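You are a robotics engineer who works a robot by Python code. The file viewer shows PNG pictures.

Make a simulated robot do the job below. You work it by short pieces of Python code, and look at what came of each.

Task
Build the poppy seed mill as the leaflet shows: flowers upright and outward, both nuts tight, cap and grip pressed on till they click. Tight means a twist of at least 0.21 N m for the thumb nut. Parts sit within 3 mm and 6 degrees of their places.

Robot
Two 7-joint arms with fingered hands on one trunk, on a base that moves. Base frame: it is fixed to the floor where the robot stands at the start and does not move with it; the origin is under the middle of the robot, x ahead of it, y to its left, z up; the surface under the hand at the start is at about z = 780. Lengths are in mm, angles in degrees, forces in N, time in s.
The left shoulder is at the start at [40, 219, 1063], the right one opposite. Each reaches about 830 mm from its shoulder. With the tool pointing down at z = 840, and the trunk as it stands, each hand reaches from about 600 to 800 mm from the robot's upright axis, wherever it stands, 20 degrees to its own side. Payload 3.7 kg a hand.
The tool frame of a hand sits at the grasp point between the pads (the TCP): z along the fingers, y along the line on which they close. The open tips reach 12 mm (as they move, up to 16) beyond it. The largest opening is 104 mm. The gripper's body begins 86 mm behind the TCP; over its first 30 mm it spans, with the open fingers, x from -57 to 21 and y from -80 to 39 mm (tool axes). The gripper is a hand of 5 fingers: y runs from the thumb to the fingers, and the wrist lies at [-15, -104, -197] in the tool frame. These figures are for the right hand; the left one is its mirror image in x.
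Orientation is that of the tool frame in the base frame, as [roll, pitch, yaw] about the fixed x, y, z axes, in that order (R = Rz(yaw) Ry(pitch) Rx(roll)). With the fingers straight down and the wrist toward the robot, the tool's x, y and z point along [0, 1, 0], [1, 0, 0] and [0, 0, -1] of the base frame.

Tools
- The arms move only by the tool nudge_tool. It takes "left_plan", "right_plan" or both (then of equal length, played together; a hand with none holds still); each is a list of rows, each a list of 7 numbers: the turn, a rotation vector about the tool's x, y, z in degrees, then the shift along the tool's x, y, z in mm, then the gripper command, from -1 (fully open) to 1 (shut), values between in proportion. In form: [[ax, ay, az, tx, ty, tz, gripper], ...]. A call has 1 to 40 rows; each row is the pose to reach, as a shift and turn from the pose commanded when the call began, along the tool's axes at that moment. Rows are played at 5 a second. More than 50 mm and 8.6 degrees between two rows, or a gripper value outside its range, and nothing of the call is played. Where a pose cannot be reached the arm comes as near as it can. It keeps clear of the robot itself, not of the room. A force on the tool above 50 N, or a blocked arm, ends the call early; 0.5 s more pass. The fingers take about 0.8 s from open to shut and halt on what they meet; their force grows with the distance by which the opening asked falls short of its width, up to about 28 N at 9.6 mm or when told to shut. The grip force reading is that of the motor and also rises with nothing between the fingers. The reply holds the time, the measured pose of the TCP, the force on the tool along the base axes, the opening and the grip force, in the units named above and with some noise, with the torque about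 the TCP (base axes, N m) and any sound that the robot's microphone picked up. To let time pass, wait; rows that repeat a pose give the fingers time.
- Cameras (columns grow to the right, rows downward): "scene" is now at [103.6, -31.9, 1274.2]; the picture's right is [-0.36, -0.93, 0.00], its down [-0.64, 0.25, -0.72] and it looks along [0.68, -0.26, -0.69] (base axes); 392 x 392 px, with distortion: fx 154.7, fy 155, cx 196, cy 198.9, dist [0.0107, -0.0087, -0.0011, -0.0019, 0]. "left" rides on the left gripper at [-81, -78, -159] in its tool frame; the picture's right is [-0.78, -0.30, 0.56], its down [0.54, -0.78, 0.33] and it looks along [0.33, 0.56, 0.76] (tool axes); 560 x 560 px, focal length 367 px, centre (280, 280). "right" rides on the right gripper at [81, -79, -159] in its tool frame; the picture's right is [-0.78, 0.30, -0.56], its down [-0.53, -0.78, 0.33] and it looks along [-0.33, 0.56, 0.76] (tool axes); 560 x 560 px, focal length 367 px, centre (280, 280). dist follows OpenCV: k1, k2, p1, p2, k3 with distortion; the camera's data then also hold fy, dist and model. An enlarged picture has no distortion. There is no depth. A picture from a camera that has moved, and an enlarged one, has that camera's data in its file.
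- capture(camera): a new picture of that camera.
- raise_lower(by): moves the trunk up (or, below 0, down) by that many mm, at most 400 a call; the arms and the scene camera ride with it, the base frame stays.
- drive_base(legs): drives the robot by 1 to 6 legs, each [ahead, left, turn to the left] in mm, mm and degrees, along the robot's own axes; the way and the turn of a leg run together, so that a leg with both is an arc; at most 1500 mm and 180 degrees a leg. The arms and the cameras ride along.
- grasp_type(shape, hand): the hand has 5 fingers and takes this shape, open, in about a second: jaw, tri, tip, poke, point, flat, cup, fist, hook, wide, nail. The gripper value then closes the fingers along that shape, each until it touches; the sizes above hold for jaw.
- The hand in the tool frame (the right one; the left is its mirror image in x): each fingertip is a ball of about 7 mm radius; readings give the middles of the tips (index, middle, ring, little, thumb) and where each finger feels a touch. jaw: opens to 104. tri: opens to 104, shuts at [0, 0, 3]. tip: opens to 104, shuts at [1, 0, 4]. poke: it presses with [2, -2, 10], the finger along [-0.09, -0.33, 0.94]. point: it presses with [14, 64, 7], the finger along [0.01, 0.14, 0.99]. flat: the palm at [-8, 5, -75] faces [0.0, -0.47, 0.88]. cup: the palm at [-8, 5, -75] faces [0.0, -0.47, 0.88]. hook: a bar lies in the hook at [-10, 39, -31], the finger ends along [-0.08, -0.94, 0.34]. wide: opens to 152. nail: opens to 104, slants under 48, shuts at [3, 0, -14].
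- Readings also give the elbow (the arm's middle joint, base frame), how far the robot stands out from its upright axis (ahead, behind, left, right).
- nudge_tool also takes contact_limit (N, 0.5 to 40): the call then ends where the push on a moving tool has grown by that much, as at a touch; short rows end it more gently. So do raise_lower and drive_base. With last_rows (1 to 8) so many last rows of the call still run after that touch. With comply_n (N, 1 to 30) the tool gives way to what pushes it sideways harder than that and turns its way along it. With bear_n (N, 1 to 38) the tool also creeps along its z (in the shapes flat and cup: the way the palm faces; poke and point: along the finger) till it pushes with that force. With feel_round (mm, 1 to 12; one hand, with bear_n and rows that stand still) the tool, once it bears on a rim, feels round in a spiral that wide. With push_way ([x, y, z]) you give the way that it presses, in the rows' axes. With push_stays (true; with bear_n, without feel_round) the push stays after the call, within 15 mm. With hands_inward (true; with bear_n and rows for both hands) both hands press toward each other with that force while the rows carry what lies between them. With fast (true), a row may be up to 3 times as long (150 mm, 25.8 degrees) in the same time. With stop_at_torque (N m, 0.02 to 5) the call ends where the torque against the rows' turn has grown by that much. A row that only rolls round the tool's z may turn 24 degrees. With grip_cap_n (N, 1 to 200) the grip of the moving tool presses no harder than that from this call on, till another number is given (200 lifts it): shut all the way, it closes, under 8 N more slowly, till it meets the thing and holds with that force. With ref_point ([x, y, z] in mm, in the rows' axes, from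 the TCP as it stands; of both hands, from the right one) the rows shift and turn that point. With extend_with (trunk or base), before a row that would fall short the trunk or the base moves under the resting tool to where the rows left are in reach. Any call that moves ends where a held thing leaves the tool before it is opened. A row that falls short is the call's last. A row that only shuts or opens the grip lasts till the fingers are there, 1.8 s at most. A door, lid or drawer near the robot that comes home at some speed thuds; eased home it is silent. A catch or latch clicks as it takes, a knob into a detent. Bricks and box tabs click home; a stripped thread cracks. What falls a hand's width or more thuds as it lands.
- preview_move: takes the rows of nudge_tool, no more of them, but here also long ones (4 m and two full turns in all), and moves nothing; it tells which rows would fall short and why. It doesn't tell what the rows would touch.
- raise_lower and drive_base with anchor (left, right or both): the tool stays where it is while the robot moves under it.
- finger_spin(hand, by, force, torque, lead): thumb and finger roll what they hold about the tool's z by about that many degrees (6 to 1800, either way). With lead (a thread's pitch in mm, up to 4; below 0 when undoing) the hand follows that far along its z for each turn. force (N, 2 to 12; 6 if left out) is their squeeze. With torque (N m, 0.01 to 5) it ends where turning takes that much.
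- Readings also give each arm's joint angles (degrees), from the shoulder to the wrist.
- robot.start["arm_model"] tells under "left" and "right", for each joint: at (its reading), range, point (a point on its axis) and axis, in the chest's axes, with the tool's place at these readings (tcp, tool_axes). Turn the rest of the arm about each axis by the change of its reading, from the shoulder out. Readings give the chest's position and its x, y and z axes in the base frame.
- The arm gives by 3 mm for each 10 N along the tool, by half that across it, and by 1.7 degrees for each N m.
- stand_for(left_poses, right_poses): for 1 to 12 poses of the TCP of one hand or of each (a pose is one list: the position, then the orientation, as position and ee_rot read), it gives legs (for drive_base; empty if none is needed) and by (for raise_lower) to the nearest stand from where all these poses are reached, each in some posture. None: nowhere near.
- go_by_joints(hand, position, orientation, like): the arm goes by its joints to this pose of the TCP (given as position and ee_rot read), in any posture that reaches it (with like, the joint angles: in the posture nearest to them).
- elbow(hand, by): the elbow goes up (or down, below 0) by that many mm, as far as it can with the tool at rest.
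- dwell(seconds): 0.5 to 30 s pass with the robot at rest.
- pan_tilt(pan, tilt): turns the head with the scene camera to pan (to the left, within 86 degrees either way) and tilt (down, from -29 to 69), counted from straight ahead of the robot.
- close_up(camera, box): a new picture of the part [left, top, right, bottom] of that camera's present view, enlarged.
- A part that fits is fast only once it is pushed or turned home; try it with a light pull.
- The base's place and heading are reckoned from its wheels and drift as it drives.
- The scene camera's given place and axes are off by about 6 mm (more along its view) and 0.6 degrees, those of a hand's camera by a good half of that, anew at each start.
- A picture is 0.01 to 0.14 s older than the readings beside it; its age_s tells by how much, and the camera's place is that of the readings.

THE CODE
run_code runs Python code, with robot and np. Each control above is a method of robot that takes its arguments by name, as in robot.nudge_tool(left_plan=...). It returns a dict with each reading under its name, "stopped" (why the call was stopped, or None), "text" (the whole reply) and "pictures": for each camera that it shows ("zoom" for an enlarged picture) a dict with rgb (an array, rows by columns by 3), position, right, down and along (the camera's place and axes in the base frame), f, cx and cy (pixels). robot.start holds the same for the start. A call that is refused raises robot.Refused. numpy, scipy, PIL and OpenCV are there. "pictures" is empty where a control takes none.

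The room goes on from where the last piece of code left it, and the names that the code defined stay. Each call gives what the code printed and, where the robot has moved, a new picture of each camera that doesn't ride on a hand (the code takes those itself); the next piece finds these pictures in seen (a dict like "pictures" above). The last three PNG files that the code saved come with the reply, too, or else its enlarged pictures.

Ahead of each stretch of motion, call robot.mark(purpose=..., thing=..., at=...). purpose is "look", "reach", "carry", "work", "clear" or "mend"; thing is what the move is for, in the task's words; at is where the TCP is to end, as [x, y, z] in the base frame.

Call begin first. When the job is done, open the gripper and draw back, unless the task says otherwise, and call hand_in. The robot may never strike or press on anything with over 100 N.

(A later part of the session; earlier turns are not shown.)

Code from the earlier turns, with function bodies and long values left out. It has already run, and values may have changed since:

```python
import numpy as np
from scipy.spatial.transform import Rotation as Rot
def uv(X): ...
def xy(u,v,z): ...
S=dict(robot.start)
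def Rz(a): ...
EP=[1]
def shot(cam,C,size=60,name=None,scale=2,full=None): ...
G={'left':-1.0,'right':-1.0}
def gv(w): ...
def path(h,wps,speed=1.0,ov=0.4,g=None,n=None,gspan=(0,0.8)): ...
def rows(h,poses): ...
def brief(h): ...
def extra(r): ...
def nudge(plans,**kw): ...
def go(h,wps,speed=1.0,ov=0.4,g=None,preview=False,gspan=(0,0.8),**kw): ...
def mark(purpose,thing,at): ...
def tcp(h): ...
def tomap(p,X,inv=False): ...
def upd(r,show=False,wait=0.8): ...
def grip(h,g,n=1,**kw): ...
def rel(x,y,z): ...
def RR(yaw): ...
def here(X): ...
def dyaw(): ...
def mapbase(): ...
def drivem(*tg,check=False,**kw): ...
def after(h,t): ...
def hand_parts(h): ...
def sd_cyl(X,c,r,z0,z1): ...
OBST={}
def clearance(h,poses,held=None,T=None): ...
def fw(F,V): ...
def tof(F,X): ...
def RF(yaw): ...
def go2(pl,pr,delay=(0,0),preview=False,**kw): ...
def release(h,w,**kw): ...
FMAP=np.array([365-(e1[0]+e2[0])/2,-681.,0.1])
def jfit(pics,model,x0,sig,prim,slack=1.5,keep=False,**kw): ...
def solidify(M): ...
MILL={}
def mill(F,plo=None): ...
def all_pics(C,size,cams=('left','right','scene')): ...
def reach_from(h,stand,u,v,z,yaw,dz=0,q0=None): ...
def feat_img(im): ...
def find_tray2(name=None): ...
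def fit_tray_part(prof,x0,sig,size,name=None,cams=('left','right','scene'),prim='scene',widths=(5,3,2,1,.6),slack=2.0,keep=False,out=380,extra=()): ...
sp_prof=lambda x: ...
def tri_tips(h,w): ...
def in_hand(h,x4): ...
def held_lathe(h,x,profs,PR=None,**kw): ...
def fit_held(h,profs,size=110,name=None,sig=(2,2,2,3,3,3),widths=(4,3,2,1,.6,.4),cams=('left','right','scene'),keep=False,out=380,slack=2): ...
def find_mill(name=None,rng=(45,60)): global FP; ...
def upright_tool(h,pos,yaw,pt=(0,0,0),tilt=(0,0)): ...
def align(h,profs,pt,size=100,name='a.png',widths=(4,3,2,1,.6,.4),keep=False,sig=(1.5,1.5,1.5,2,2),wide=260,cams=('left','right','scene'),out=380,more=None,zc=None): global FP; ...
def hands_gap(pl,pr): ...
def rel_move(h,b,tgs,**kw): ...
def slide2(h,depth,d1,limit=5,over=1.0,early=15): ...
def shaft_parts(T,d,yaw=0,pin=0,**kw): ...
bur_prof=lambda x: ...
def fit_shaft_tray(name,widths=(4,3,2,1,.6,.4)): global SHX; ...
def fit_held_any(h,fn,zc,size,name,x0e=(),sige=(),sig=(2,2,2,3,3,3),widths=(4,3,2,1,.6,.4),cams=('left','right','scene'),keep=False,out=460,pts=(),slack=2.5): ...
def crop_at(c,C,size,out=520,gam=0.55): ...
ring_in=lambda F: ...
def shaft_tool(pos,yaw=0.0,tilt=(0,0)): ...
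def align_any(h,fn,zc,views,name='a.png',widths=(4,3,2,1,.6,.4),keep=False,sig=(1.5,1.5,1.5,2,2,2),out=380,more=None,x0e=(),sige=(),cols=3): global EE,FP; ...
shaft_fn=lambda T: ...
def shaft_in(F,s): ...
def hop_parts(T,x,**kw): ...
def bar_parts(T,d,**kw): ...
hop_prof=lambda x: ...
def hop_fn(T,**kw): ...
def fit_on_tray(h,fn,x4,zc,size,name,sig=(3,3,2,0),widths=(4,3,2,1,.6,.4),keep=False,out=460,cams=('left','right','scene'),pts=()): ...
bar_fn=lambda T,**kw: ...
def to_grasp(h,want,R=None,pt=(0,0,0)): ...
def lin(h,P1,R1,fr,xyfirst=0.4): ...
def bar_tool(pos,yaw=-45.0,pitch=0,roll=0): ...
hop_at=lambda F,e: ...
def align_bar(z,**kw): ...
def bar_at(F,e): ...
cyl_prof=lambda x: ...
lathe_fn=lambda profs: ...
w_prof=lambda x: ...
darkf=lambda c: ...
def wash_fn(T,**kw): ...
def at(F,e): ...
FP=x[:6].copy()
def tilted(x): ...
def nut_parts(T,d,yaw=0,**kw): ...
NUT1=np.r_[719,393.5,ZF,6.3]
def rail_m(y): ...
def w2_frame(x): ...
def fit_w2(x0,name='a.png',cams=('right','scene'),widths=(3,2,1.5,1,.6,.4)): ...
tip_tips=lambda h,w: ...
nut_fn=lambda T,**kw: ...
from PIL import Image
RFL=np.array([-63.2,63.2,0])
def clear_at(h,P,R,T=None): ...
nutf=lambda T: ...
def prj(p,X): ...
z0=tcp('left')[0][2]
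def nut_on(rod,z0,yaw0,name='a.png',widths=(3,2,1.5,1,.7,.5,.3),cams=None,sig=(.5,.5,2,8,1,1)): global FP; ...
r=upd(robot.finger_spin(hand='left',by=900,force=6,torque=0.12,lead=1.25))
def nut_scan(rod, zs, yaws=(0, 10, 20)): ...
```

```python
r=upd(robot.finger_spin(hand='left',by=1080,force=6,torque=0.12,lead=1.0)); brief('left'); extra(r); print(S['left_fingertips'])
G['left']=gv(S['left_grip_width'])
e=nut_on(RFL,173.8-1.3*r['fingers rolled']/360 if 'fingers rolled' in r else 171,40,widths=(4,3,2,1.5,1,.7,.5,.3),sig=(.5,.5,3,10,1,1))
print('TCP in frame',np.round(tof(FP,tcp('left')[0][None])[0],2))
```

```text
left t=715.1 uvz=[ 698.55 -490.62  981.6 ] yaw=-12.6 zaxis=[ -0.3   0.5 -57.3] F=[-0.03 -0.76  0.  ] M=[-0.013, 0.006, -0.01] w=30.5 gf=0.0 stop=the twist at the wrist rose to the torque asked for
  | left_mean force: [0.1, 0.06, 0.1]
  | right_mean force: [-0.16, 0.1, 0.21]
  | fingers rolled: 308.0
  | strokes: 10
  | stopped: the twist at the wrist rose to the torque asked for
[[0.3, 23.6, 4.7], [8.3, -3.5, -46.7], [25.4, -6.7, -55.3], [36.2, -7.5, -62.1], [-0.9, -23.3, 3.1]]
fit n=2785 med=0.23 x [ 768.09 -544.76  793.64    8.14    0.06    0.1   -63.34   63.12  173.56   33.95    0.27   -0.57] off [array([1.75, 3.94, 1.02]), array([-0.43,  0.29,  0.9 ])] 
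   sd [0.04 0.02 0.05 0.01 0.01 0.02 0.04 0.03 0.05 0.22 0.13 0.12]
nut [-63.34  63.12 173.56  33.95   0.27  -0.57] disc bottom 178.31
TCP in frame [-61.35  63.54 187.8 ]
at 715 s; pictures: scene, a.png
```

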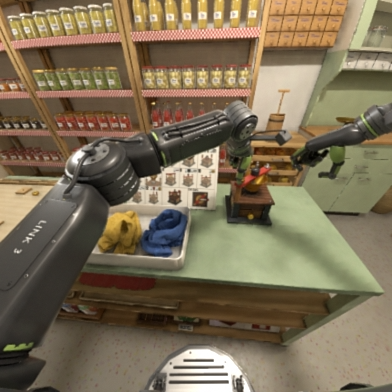

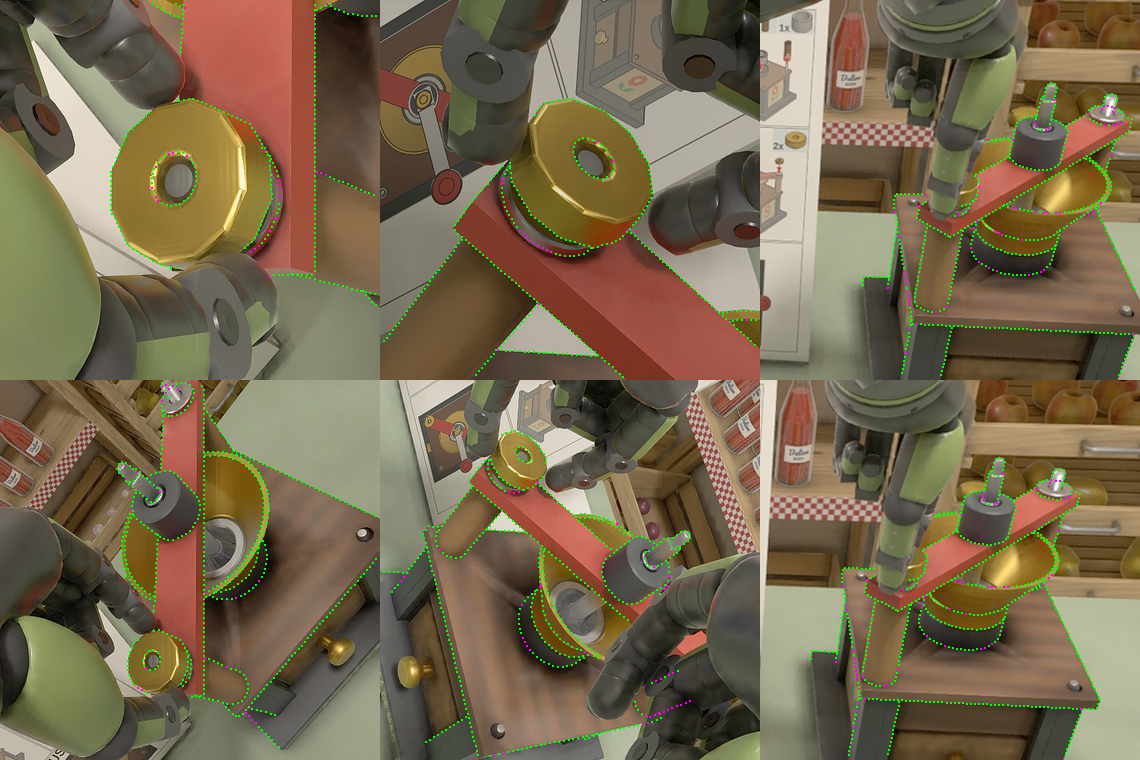

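```python
mark('work','thumb nut',tcp('left')[0])
grip('left',1.0,grip_cap_n=24)
rw=[[0,0,2.0*k,0,0,0,1.0] for k in range(1,23)]
print(robot.preview_move(left_plan=rw)['text'].split('\n')[0])
r=nudge({'left':rw},stop_at_torque=0.27); print(S['left_fingertips'])
e=nut_on(RFL,173.5,e[3]-5,widths=(3,2,1.5,1,.7,.5,.3),sig=(.5,.5,1,10,1,1))
```

```text
left t=716.2 uvz=[ 697.06 -493.97  981.07] yaw=-12.7 zaxis=[ -0.3   0.3 -57.3] F=[-2.38 -1.89  0.2 ] M=[-0.115, 0.02, 0.0] w=22.4 gf=24.0 stop=None
  | left_mean force: [-0.27, 0.42, 0.0]
  | left_touch: [[-3.1, 13.4, 4.9], -, -, -, [0.2, -15.8, 3.1]]
  | right_mean force: [0.13, 0.07, 0.12]
  | left joints allow a turn about the tool's z of: [50.0, -40.0]
  tips [[-5.5, 17.5, 3.4], [7.9, -3.8, -52.0], [24.7, -7.3, -60.7], [35.4, -7.7, -66.4], [-1.9, -21.6, 2.6]]
every row is in reach
left t=723.2 uvz=[ 688.16 -494.5   983.65] yaw=-56.6 zaxis=[ -0.7   0.5 -57.3] F=[-21.23  -0.28   1.6 ] M=[0.023, 0.106, 0.16] w=2.5 gf=24.2 stop=None
  | left_touch: [-, -, -, -, [-0.1, -8.0, 2.9]]
  | left joints allow a turn about the tool's z of: [10.0, -80.0]
[[-4.5, -7.5, -1.8], [7.8, -1.0, -58.8], [24.7, -3.7, -65.8], [37.3, -6.1, -70.1], [-0.6, -11.9, 2.5]]
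fit n=1750 med=0.27 x [ 770.81 -543.42  788.45    6.27    0.11    0.05  -62.9    63.7   174.21   20.15    0.04    0.89] off [array([-2.18,  1.5 ,  0.26]), array([-1.5 ,  1.93,  6.01])] 
   sd [0.08 0.04 0.14 0.02 0.02 0.03 0.14 0.12 0.16 0.69 0.59 0.5 ]
nut [-62.9   63.7  174.21  20.15   0.04   0.89] disc bottom 178.96
at 723 s; pictures: scene, a.png
```

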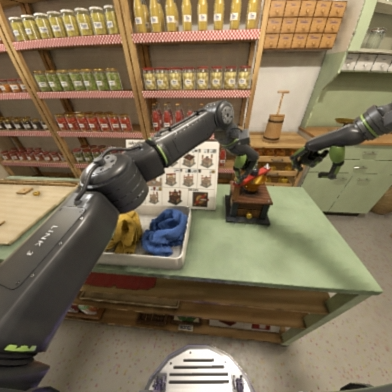

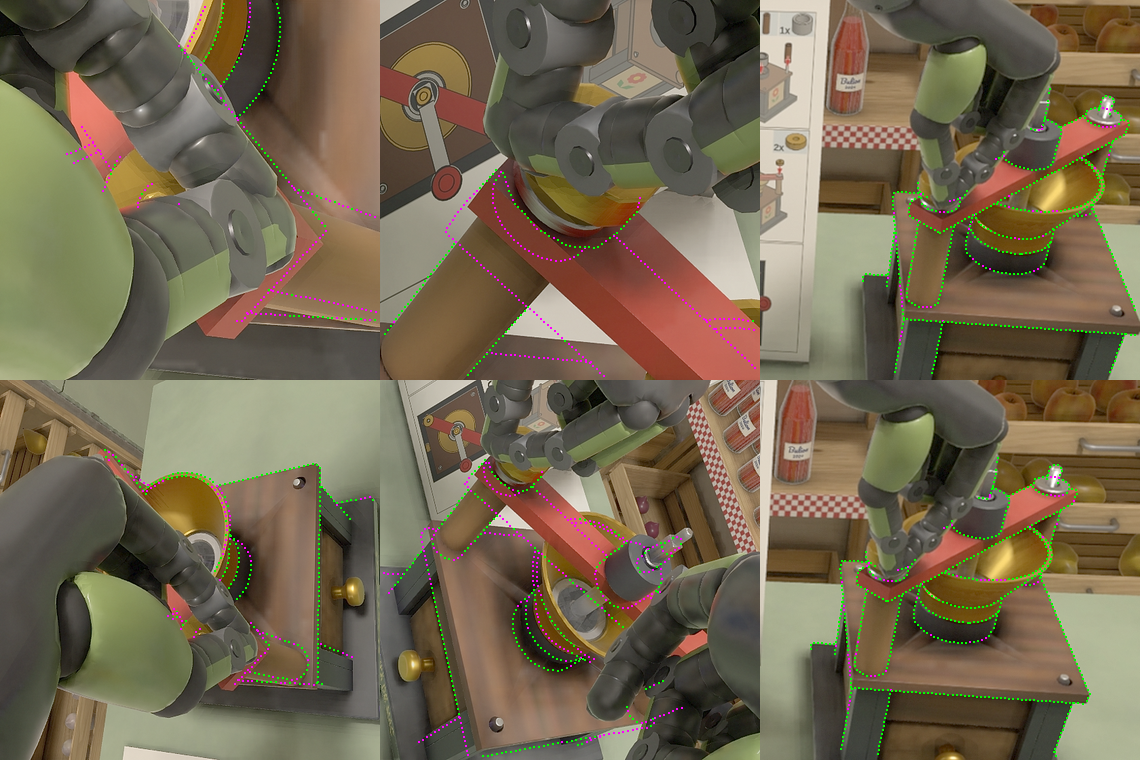

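```python
mark('mend','thumb nut',tcp('left')[0])
nudge({'left':[[0,0,0,0,0,0,gv(48)]]})
print(S['left_fingertips'])
FP=np.array([768.09,-544.76,793.64,8.14,0.06,0.1])
e=nut_on(RFL,173.5,25,widths=(6,4,3,2,1.5,1,.7,.5,.3),sig=(.5,.5,1,10,1,1))
print('TCP in frame',np.round(tof(FP,tcp('left')[0][None])[0],2))
```

```text
left t=725.8 uvz=[ 686.92 -495.19  985.04] yaw=-56.6 zaxis=[ -1.5   0.7 -57.3] F=[ 0.35 -0.08  0.2 ] M=[-0.007, 0.019, -0.02] w=47.2 gf=0.1 stop=None
  | left_mean force: [-1.39, 1.53, -0.15]
  | right_mean force: [-0.13, -0.01, -0.05]
  | left joints allow a turn about the tool's z of: [10.0, -80.0]
[[0.5, 30.4, 4.2], [9.5, -4.2, -47.8], [24.8, -6.7, -56.2], [37.1, -7.9, -62.3], [-0.9, -32.2, 3.2]]
fit n=2539 med=0.28 x [ 768.76 -541.39  794.97    6.23    0.11    0.04  -63.35   63.19  173.57   26.72    0.32   -0.72] off [array([2.62, 2.27, 0.27]), array([ 0.43, -0.02, -0.45])] 
   sd [0.05 0.03 0.08 0.02 0.01 0.02 0.03 0.02 0.03 0.2  0.12 0.12]
nut [-63.35  63.19 173.57  26.72   0.32  -0.72] disc bottom 178.32
TCP in frame [-76.42  55.   189.92]
at 726 s; pictures: scene, a.png
```

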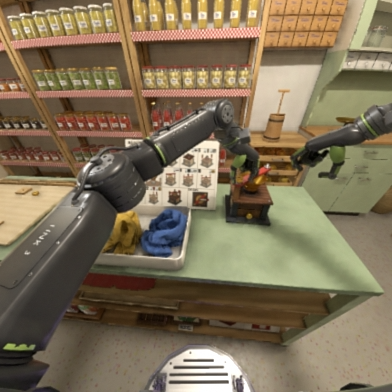

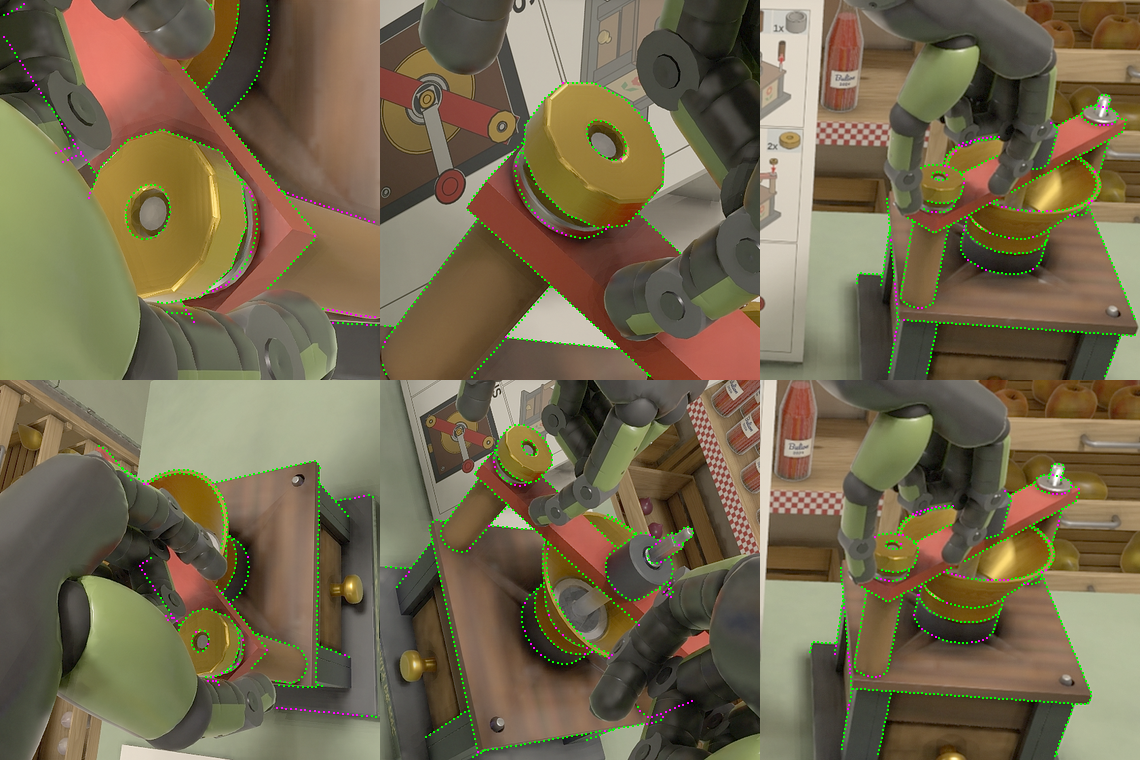

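```python
NFL=np.array([-63.35,63.15,0]); 
Rn=RF(-18.3); Pn=fw(FP,NFL+[0,0,187.2])
P,R=tcp('left')
wps=[(P+[0,0,14],R,0.6,0.7),(Pn+[0,0,22],Rn,0.8,0.7)]
ps=path('left',wps)
OBST['nutFL']=lambda X:sd_cyl(X,NFL[:2],15,174,188.7)
clearance('left',ps); print(hands_gap(ps,[(*tcp('right'),0)]))
for w in (104,70,44): print(w,clear_at('left',Pn+[0,0,22],Rn,tri_tips('left',w)),clear_at('left',Pn,Rn,tri_tips('left',w)))
print(clear_at('left',Pn,RF(-65),tri_tips('left',28)))
```

```text
clearance {('hand', 'rodFL'): (21.5, 8), ('hand', 'spacers'): (28.8, 1), ('hand', 'hopper'): (26.2, 1), ('hand', 'bar'): (12.5, 1), ('hand', 'collar'): (33.7, 7), ('hand', 'nutFL'): (11.7, 7), ('hand', 'shaft'): (35.2, 8)}
80.1
104 {'shaft': 19.3, 'bar': 28.5, 'collar': 17.9} {'shaft': 17.8, 'hopper': 17.9, 'bar': 7.1, 'collar': 9.5}
70 {'shaft': 27.6, 'bar': 28.1, 'collar': 28.0, 'nutFL': 24.4} {'shaft': 24.8, 'hopper': 17.9, 'bar': 6.1, 'collar': 18.1, 'nutFL': 19.3}
44 {'rodFL': 23.8, 'bar': 28.1, 'nutFL': 14.5} {'rodFL': 17.4, 'spacers': 22.9, 'hopper': 19.7, 'bar': 6.1, 'collar': 27.6, 'nutFL': 6.3}
{'rodFL': 9.3, 'spacers': 18.9, 'hopper': 22.6, 'bar': 5.9, 'nutFL': -1.7}
at 726 s; pictures: none, as the robot has not moved
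```

```python
mark('mend','thumb nut',Pn)
go('left',wps)
upd(robot.grasp_type(shape='tri',hand='left')); G['left']=-1; print(S['left_fingertips'])
e=nut_on(RFL,173.5,26.7,widths=(4,3,2,1.5,1,.7,.5,.3),sig=(.5,.5,1,5,1,1))
print('TCP in frame',np.round(tof(FP,tcp('left')[0][None])[0],2))
```

```text
left t=728.7 uvz=[ 709.55 -482.08 1000.74] yaw=-12.2 zaxis=[  1.3   0.1 -57.3] F=[0.39 1.22 0.4 ] M=[0.015, 0.017, 0.02] w=47.2 gf=0.1 stop=None
  | left joints allow a turn about the tool's z of: [50.0, -30.0]
[[-7.5, 58.7, 3.0], [9.1, 55.4, 4.3], [24.8, -6.7, -56.2], [37.1, -7.9, -62.3], [-0.3, -59.9, 1.4]]
fit n=2978 med=0.30 x [ 769.97 -542.49  793.18    6.17    0.09    0.09  -63.29   63.28  173.44   26.84    0.49   -0.9 ] off [array([1.41, 3.44, 1.93]), array([-0.94,  1.1 ,  1.38])] 
   sd [0.04 0.02 0.06 0.01 0.01 0.02 0.03 0.02 0.04 0.21 0.13 0.13]
nut [-63.29  63.28 173.44  26.84   0.49  -0.9 ] disc bottom 178.19
TCP in frame [-53.47  67.02 207.49]
at 730 s; pictures: scene, a.png
```

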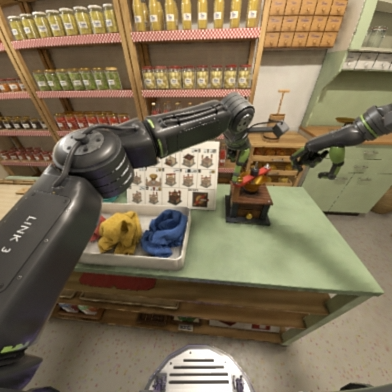

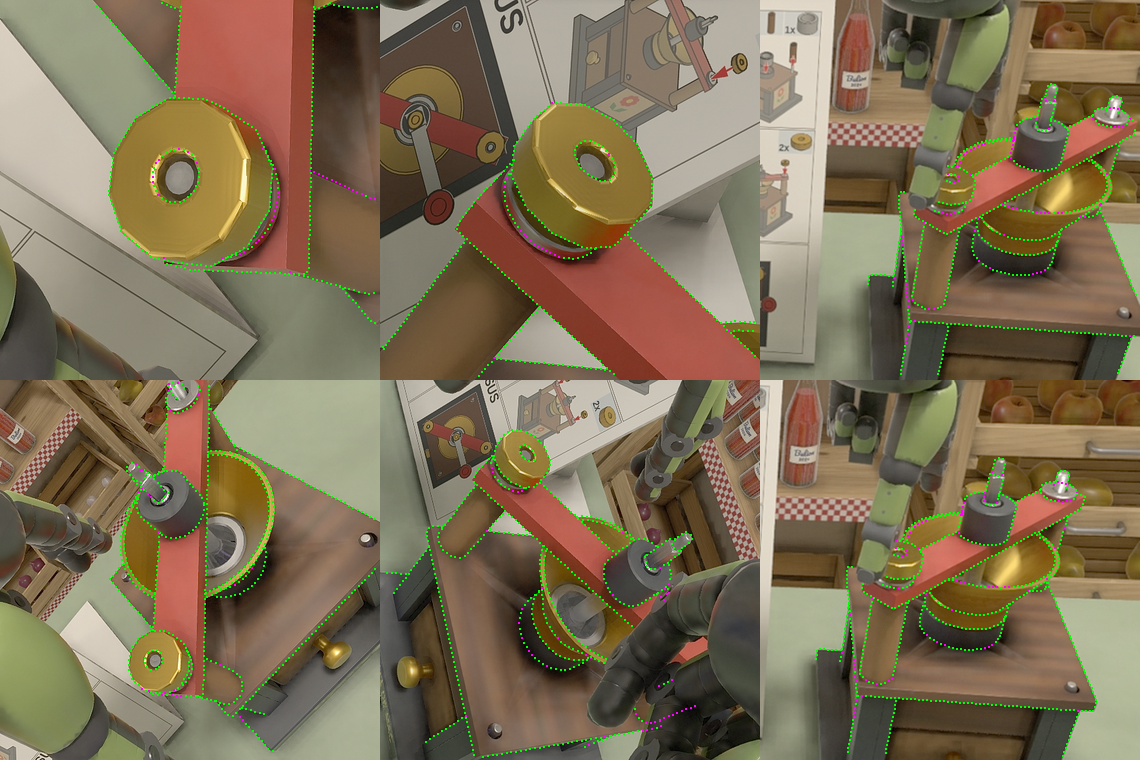

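```python
Rn=RF(-18.2); Pn=fw(FP,NFL+[0,0,187.3])
ps=[(p[0],p[1],g) for p,g in zip(lin('left',Pn,Rn,(0.2,0.45,0.72,0.92,1.0),xyfirst=0.45),(gv(88),gv(70),gv(55),gv(46),gv(46)))]
nudge({'left':rows('left',ps)},contact_limit=4)
e=nut_on(RFL,173.5,26.7,widths=(4,3,2,1.5,1,.7,.5,.3),sig=(.5,.5,1,5,1,1))
XN=in_tool=lambda h,pt: np.round(tcp(h)[1].T@(fw(FP,pt)-tcp(h)[0]),2)
print('nut middle in tool',in_tool('left',e[:3]+[0,0,9.9]),S['left_fingertips'])
```

```text
left t=731.4 uvz=[ 699.19 -487.19  982.73] yaw=-11.7 zaxis=[ -0.   -0.  -57.3] F=[-0.07  0.73  0.3 ] M=[-0.022, 0.002, 0.03] w=43.9 gf=0.1 stop=None
  | left joints allow a turn about the tool's z of: [50.0, -40.0]
fit n=2817 med=0.28 x [ 769.25 -542.54  794.78    6.26    0.16    0.05  -63.35   63.3   173.49   26.78   -0.19   -0.81] off [array([2.21, 3.56, 0.37]), array([-0.19,  1.07, -0.07])] 
   sd [0.04 0.02 0.05 0.01 0.01 0.02 0.04 0.03 0.05 0.19 0.12 0.12]
nut [-63.35  63.3  173.49  26.78  -0.19  -0.81] disc bottom 178.24
nut middle in tool [0.45 0.22 4.33] [[-9.2, 27.9, 3.9], [9.2, 28.3, 4.4], [24.8, -6.7, -56.2], [35.3, -7.1, -63.4], [-0.4, -29.5, 2.8]]
at 731 s; pictures: scene, a.png
```

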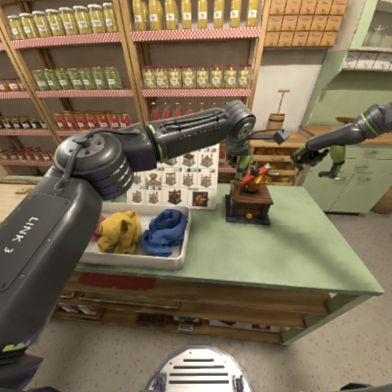

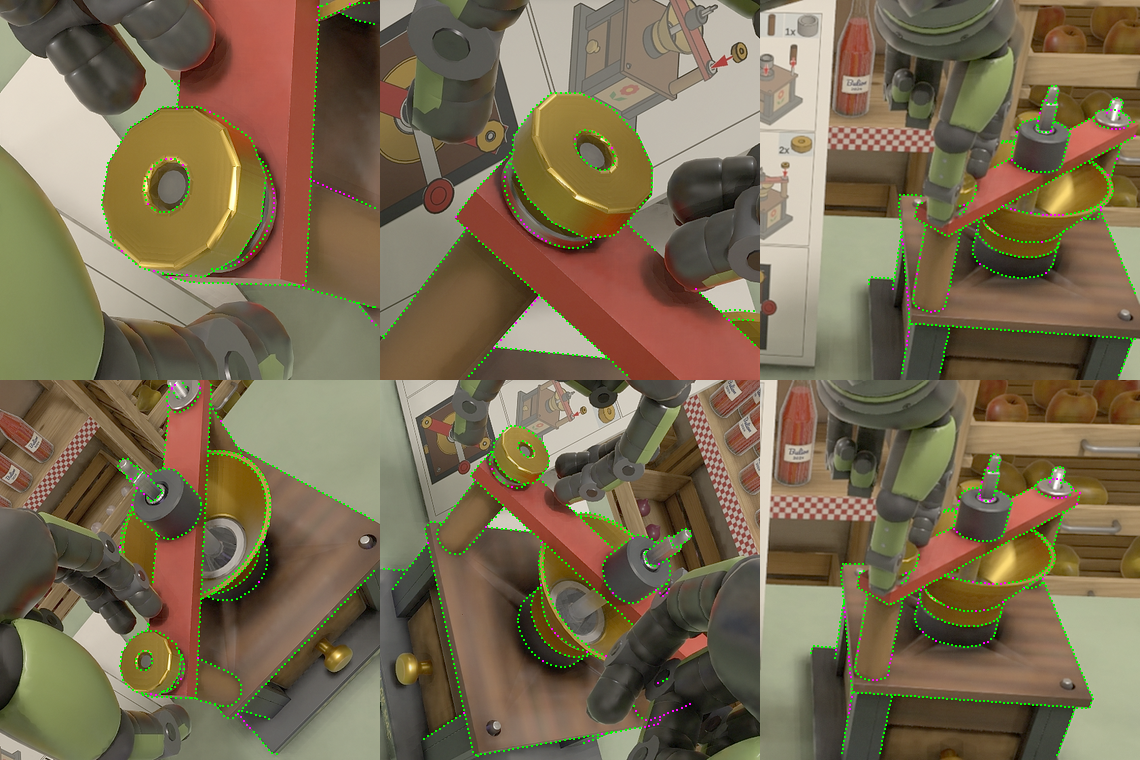

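```python
mark('work','thumb nut',tcp('left')[0])
grip('left',1.0,n=2,grip_cap_n=20)
e=nut_on(RFL,173.5,26.7,widths=(3,2,1.5,1,.7,.5,.3),sig=(.5,.5,1,5,1,1))
print('nut middle in tool',in_tool('left',e[:3]+[0,0,9.9]),S['left_fingertips'])
```

```text
left t=733.3 uvz=[ 699.2  -488.01  982.46] yaw=-11.9 zaxis=[ -0.   -0.  -57.3] F=[-0.28 -1.5   0.1 ] M=[0.028, 0.011, -0.01] w=19.2 gf=20.0 stop=None
  | left_mean force: [0.23, -0.49, 0.12]
  | left_touch: [[-6.7, 11.1, 4.3], [9.2, 12.7, 4.3], -, -, [0.2, -13.6, 3.6]]
  | right_mean force: [0.04, -0.08, 0.07]
  | left joints allow a turn about the tool's z of: [50.0, -40.0]
  tips [[-10.1, 13.6, 3.6], [8.4, 17.9, 4.3], [25.3, -7.2, -63.1], [36.0, -6.6, -67.7], [0.2, -18.3, 3.0]]
fit n=2601 med=0.26 x [ 769.22 -542.59  794.9     6.28    0.17    0.05  -63.44   63.24  173.47   27.44    0.58   -0.01] off [array([2.21, 3.6 , 0.27]), array([-0.08,  1.13, -0.37])] 
   sd [0.04 0.03 0.07 0.01 0.01 0.02 0.04 0.04 0.06 0.36 0.16 0.19]
nut [-63.44  63.24 173.47  27.44   0.58  -0.01] disc bottom 178.22
nut middle in tool [ 1.08 -0.06  3.96] [[-10.1, 13.6, 3.6], [8.4, 17.9, 4.3], [25.3, -7.2, -63.1], [36.0, -6.6, -67.7], [0.2, -18.3, 3.0]]
at 733 s; pictures: scene, a.png
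```

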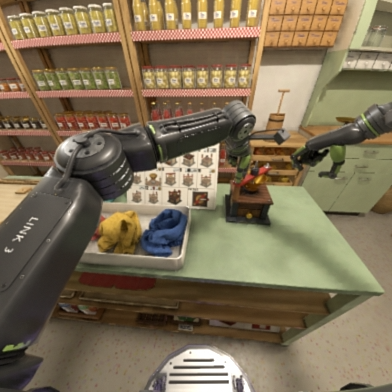

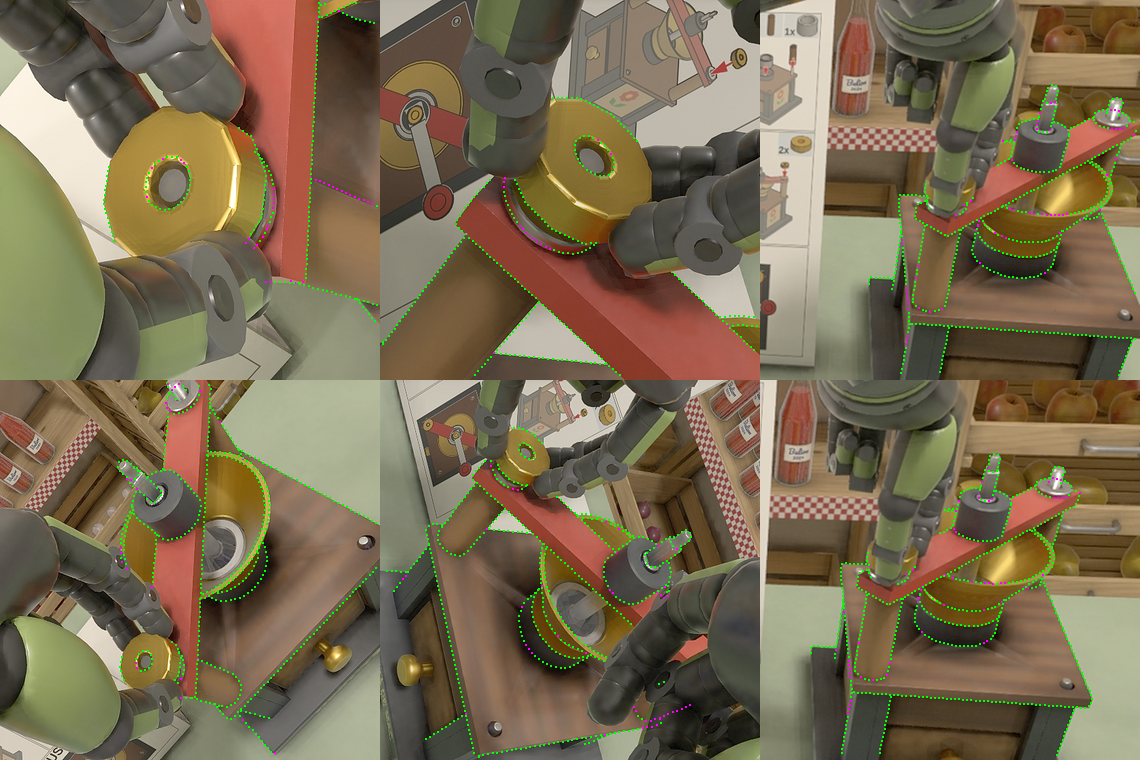

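```python
rw=[[0,0,2.0*k,0,0,0,1.0] for k in range(1,9)]
r=nudge({'left':rw},stop_at_torque=0.3,contact_limit=6); print(S['left_fingertips'])
e=nut_on(RFL,173.5,e[3]-3,widths=(3,2,1.5,1,.7,.5,.3),sig=(.5,.5,1,8,1,1))
print('nut middle in tool',in_tool('left',e[:3]+[0,0,9.9]))
```

```text
left t=735.2 uvz=[ 700.38 -486.09  982.09] yaw=-27.4 zaxis=[ -0.3  -0.1 -57.3] F=[ 0.02 -1.71  1.1 ] M=[-0.002, -0.022, 0.22] w=19.0 gf=19.9 stop=None
  | left_touch: [[-6.3, 12.0, 3.3], [7.1, 12.0, 3.8], -, -, [-3.3, -14.0, 3.4]]
  | left joints allow a turn about the tool's z of: [40.0, -50.0]
[[-8.0, 15.7, 4.4], [9.1, 16.2, 4.3], [25.1, -5.3, -65.4], [36.9, -4.9, -70.6], [-5.7, -18.0, 3.2]]
fit n=2584 med=0.27 x [ 769.54 -542.11  794.82    6.25    0.17    0.05  -63.42   63.21  173.52   25.67    0.33   -0.02] off [array([1.9 , 3.21, 0.22]), array([-0.47,  0.66, -0.24])] 
   sd [0.05 0.02 0.07 0.01 0.01 0.02 0.04 0.03 0.05 0.34 0.15 0.18]
nut [-63.42  63.21 173.52  25.67   0.33  -0.02] disc bottom 178.27
nut middle in tool [-0.61 -0.39  3.62]
at 735 s; pictures: scene, a.png
```

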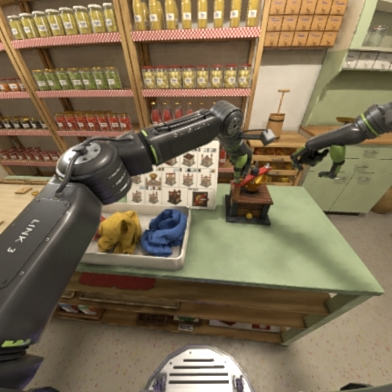

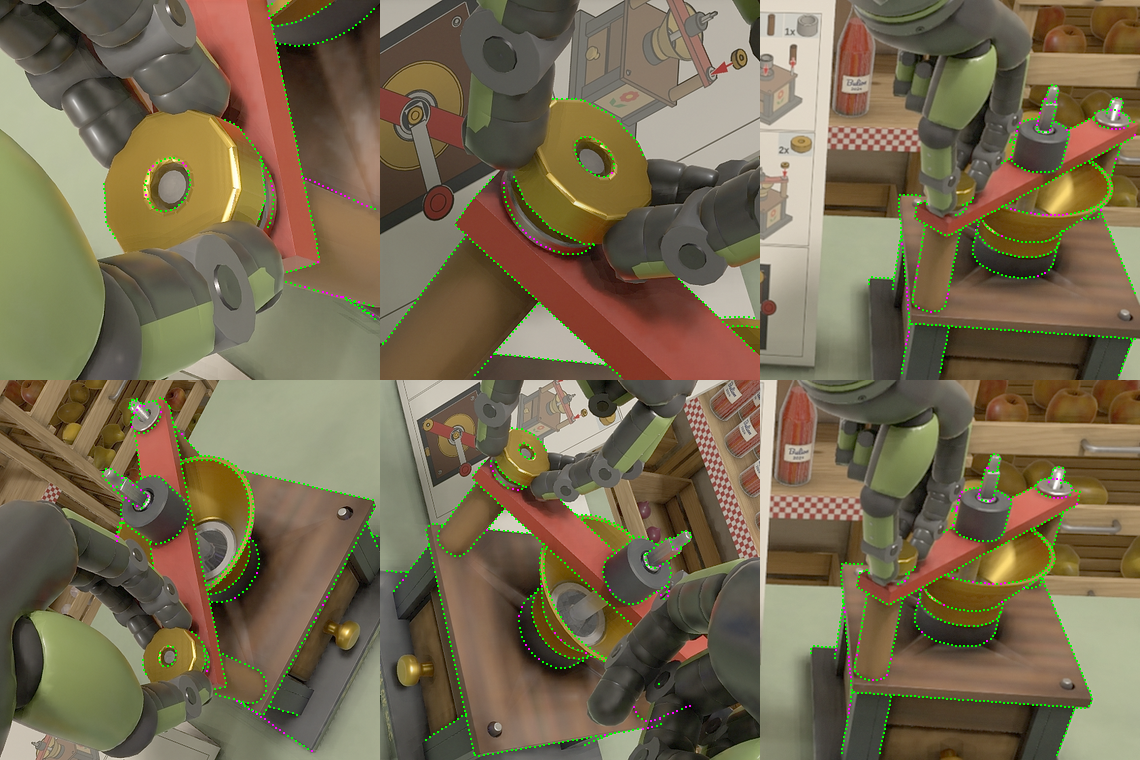

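```python
def twist(h,n=10):
    v=[]
    for k in range(n):
        r=robot.capture(camera='scene')
        if h+'_wrist_torque' not in r: print(list(r)); return
        v.append(np.r_[r[h+'_wrist_torque'],r[h+'_wrist_force']])
    v=np.array(v); print('torque',np.round(v[:,:3].mean(0),3),'sd',np.round(v[:,2].std(),3),'force',np.round(v[:,3:].mean(0),2),'t',r['t']); return v
twist('left',6)
rw=[[0,0,1.5*k,0,0,0,1.0] for k in range(1,9)]
r=nudge({'left':rw},stop_at_torque=0.1,contact_limit=6); print(S['left_fingertips'])
twist('left',8)
e=nut_on(RFL,173.5,e[3]-5,widths=(3,2,1.5,1,.7,.5,.3),sig=(.5,.5,1,8,1,1))
print('nut middle in tool',in_tool('left',e[:3]+[0,0,9.9]))
```

```text
['stopped', 'text', 'taken', 'pictures']
left t=737.6 uvz=[ 698.21 -487.74  982.71] yaw=-36.1 zaxis=[ -0.4  -0.2 -57.3] F=[-3.3  -1.17  1.  ] M=[-0.011, 0.028, 0.26] w=19.0 gf=20.2 stop=stopped in row 7 (left hand): the torque grew by the amount asked; the commanded pose is now the measured one
  | left_touch: [[-6.3, 10.1, 3.1], [7.1, 12.4, 4.2], -, -, [-0.2, -15.0, 2.4]]
  | left joints allow a turn about the tool's z of: [30.0, -60.0]
  | stopped in row 7 (left hand): the torque grew by the amount asked; the commanded pose is now the measured one
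[[-9.4, 14.3, 3.4], [8.2, 16.2, 3.8], [25.1, -5.3, -65.4], [36.9, -4.9, -70.6], [-1.9, -19.0, 3.1]]
['stopped', 'text', 'taken', 'pictures']
fit n=2575 med=0.29 x [ 768.11 -541.84  795.29    6.16    0.11    0.02  -63.37   63.2   173.53   16.06    0.36   -0.24] off [array([ 3.41,  2.98, -0.35]), array([ 1.3 ,  0.32, -0.94])] 
   sd [0.05 0.02 0.07 0.01 0.01 0.02 0.04 0.03 0.04 0.32 0.16 0.16]
nut [-63.37  63.2  173.53  16.06   0.36  -0.24] disc bottom 178.28
nut middle in tool [ 1.52 -0.88  3.85]
at 738 s; pictures: scene, a.png
```

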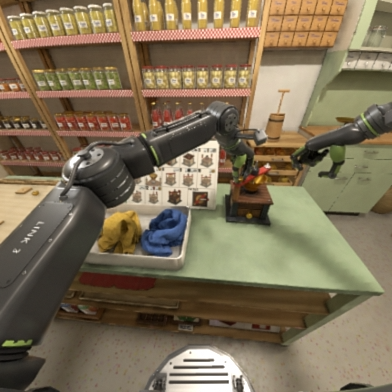

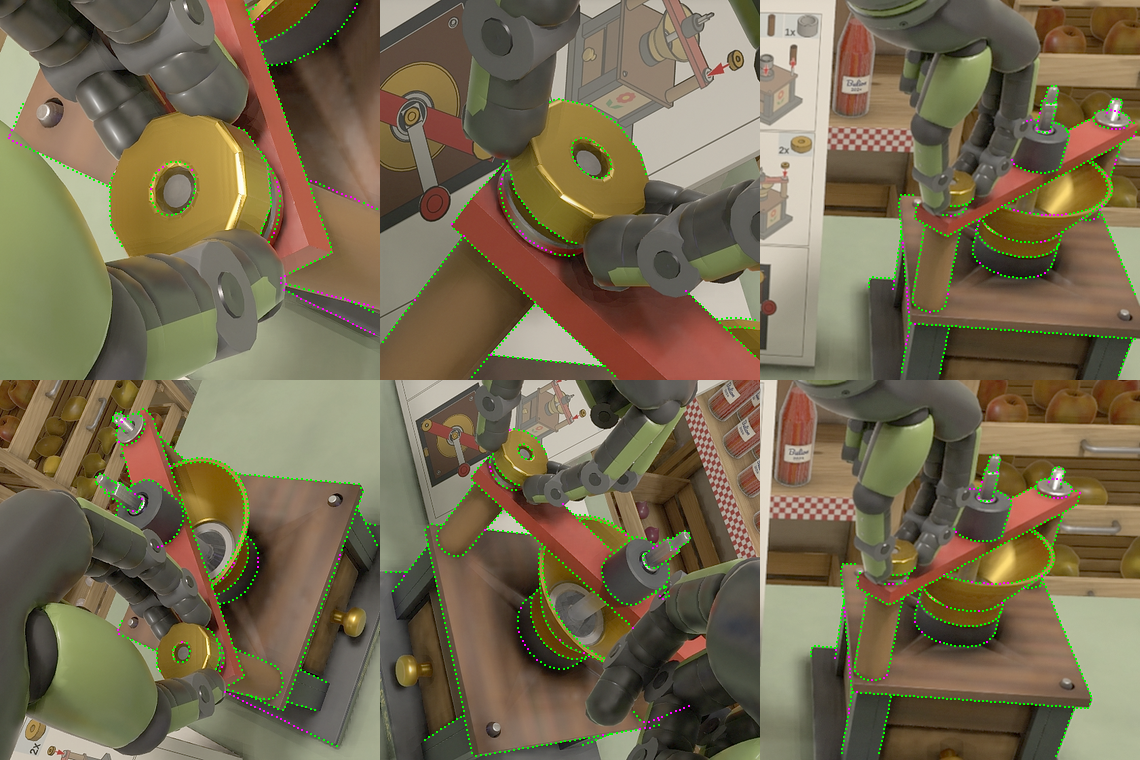

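```python
release('left',46,thing='thumb nut')
e=nut_on(RFL,173.5,e[3],widths=(3,2,1.5,1,.7,.5,.3),sig=(.5,.5,1,8,1,1))
NUTFL=e.copy()
MILL['nutFL']=lambda F:nut_fn(lambda V:fw(F,np.array(V,float)@Rz(NUTFL[3]).T+NUTFL[:3]),w=0.5)
P,R=tcp('left'); Pl=rel(480,230,1050); Pr=rel(465,-235,1030)
pl=path('left',[(P+[0,0,55],R,0.7,0.4),(Pl,RR(-30),1.0,0.45)])
pr=path('right',[(Pr,RR(30),0.6)])
print(len(pl),len(pr),hands_gap(pl,pr)); clearance('left',pl); clearance('right',pr); go2(pl,pr,preview=True)
```

```text
left t=739.1 uvz=[ 698.91 -486.63  982.44] yaw=-36.4 zaxis=[ -0.5  -0.2 -57.3] F=[-0.26  0.11 -0.5 ] M=[-0.013, 0.006, 0.01] w=46.1 gf=0.1 stop=None
  | left_mean force: [-0.98, -0.11, -0.03]
  | right_mean force: [0.21, -0.06, -0.06]
  | left joints allow a turn about the tool's z of: [30.0, -60.0]
fit n=2755 med=0.34 x [ 767.81 -541.37  794.83    6.16    0.04    0.15  -63.24   63.3   173.43   17.61    0.62   -0.42] off [array([3.54, 2.32, 0.11]), array([ 1.6 , -0.19, -0.65])] 
   sd [0.04 0.02 0.06 0.01 0.01 0.02 0.03 0.02 0.04 0.23 0.13 0.12]
nut [-63.24  63.3  173.43  17.61   0.62  -0.42] disc bottom 178.18
17 6 87.0
clearance {('hand', 'rodFL'): (17.7, 1), ('hand', 'spacers'): (24.8, 1), ('hand', 'shaft'): (30.8, 1), ('hand', 'hopper'): (22.3, 1), ('hand', 'bar'): (9.2, 1), ('hand', 'collar'): (25.7, 1), ('hand', 'nutFL'): (6.6, 1)}
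clearance {}
17 every row is in reach
at 739 s; pictures: scene, a.png
```

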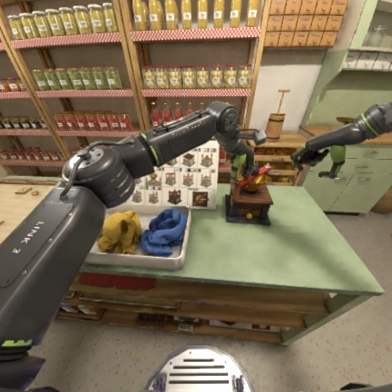

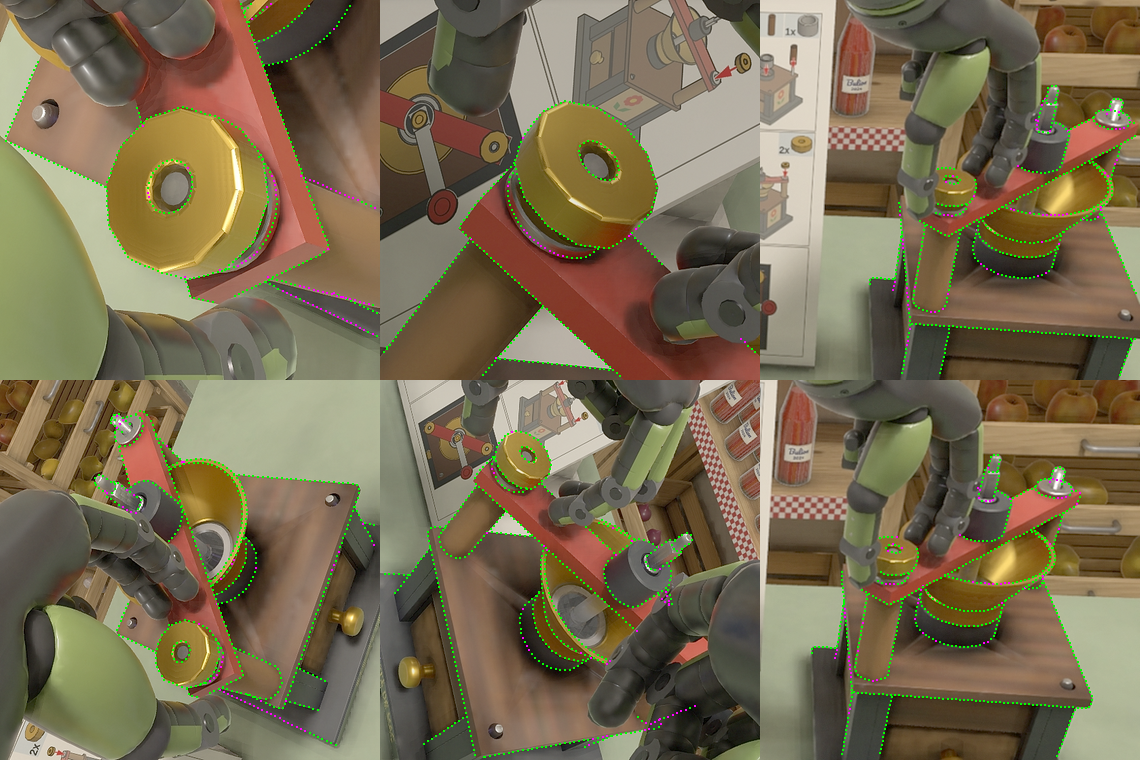

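```python
FP_keep=FP.copy()
p=shot('scene',fw(FP,[0,0,90]),380); HP=hand_parts('left')+hand_parts('right')
Fs=jfit(all_pics(fw(FP,[0,0,100]),300),lambda x:solidify(mill(x[:6])+HP),FP,(2,2,0.5,.5,.1,.1),'scene',slack=3,name='m.png',widths=(5,4,3,2,1.2,.8),size=400)
print(Fs)
```

```text
fit n=1459 med=0.27 x [ 769.48 -541.36  794.45    6.23    0.13    0.12] off [array([-1.79,  0.05,  0.75]), array([1.87, 2.42, 0.5 ])] 
   sd [0.28 0.07 0.19 0.02 0.02 0.03]
[ 769.48 -541.36  794.45    6.23    0.13    0.12]
at 739 s; pictures: m.png
```

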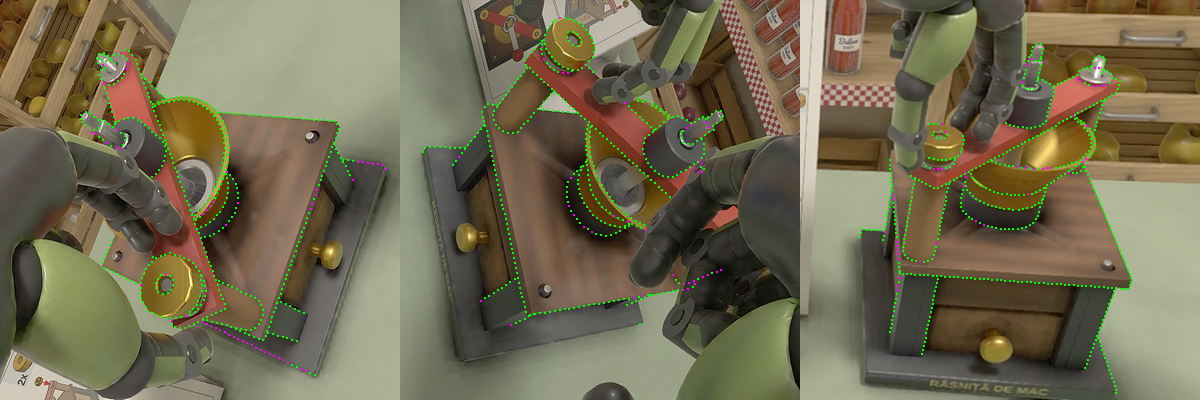

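```python
print(FMAP)
X=uv(tomap({'ep':EP[0]},xy(Fs[0],Fs[1],0))); FMAP=np.array([X[0],X[1],Fs[3]-dyaw()]); print(FMAP, mapbase())
FP=FP_keep
mark('clear','thumb nut',Pl)
go2(pl,pr)
print(NUT1)
for st in ((35,520,2),(35,540,3)):
    print(st,[reach_from('right',st,719,393.5,800,y) for y in (6,21,36)])
    print(st,[reach_from('left',st,499,575,800,y) for y in (0,-10)])
```

```text
[ 679.47 -652.      0.1 ]
[ 681.33 -649.27   -1.76] [  35.66 -487.77    5.47]
left t=743.5 uvz=[ 519.52 -135.95 1046.54] yaw=-16.5 zaxis=[  0.1  -0.2 -57.3] F=[ 0.35 -0.08 -0.4 ] M=[-0.002, -0.022, 0.0] w=46.1 gf=0.0 stop=None
right t=743.5 uvz=[ 615.06 -592.31 1028.97] yaw=43.5 zaxis=[ -0.2  -0.2 -57.3] F=[-0.62 -0.88  0.  ] M=[0.009, 0.004, -0.01] w=35.8 gf=0.0 stop=None
  | left joints allow a turn about the tool's z of: [100.0, -160.0]
  | right joints allow a turn about the tool's z of: [160.0, -110.0]
[719.  393.5 783.5   6.3]
(35, 520, 2) [([78.0, 25.0, -77.0, 63.0, 55.0, -62.0, 39.0], np.float64(0.0)), ([78.0, 26.0, -75.0, 60.0, 66.0, -57.0, 16.0], np.float64(0.0)), ([77.0, 25.0, -72.0, 53.0, 79.0, -56.0, -9.0], np.float64(0.0))]
(35, 520, 2) [([90.0, 27.0, -99.0, 115.0, 48.0, -81.0, 92.0], np.float64(0.0)), ([89.0, 30.0, -99.0, 115.0, 48.0, -74.0, 81.0], np.float64(0.0))]
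(35, 540, 3) [([78.0, 29.0, -77.0, 65.0, 56.0, -61.0, 37.0], np.float64(0.0)), ([77.0, 30.0, -74.0, 62.0, 67.0, -57.0, 15.0], np.float64(0.0)), ([77.0, 28.0, -71.0, 55.0, 80.0, -57.0, -10.0], np.float64(0.0))]
(35, 540, 3) [([90.0, 22.0, -99.0, 112.0, 49.0, -81.0, 93.0], np.float64(0.0)), ([89.0, 25.0, -99.0, 113.0, 49.0, -74.0, 82.0], np.float64(0.0))]
at 744 s; pictures: scene
```

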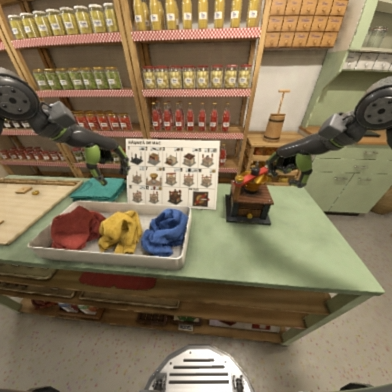

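```python
tg=(32,520,2)
mark('reach','thumb nut',after('right',tg))
drivem(tg)
find_tray2('m.png')
ims=[crop_at('scene',here(xy(499,535,790)),170,600,0.7),crop_at('scene',here(xy(719,393.5,790)),100,600,0.7)]
W=Image.new('RGB',(1200,600))
for i,im in enumerate(ims): W.paste(im,(600*i,0))
W.save('t.png')
```

```text
legs [[62.0, 1006.0, -3.5]] umax 36
-> [ 28.45 510.22   3.47] t 749.1 stopped None
tray 0.81 -1.5 [  5.5 -15.8]
tray 0.83 0.1 [-0.   0.1]
base on map [ 34.82 508.92   2.07]
at 749 s; pictures: scene, m.png, t.png
```

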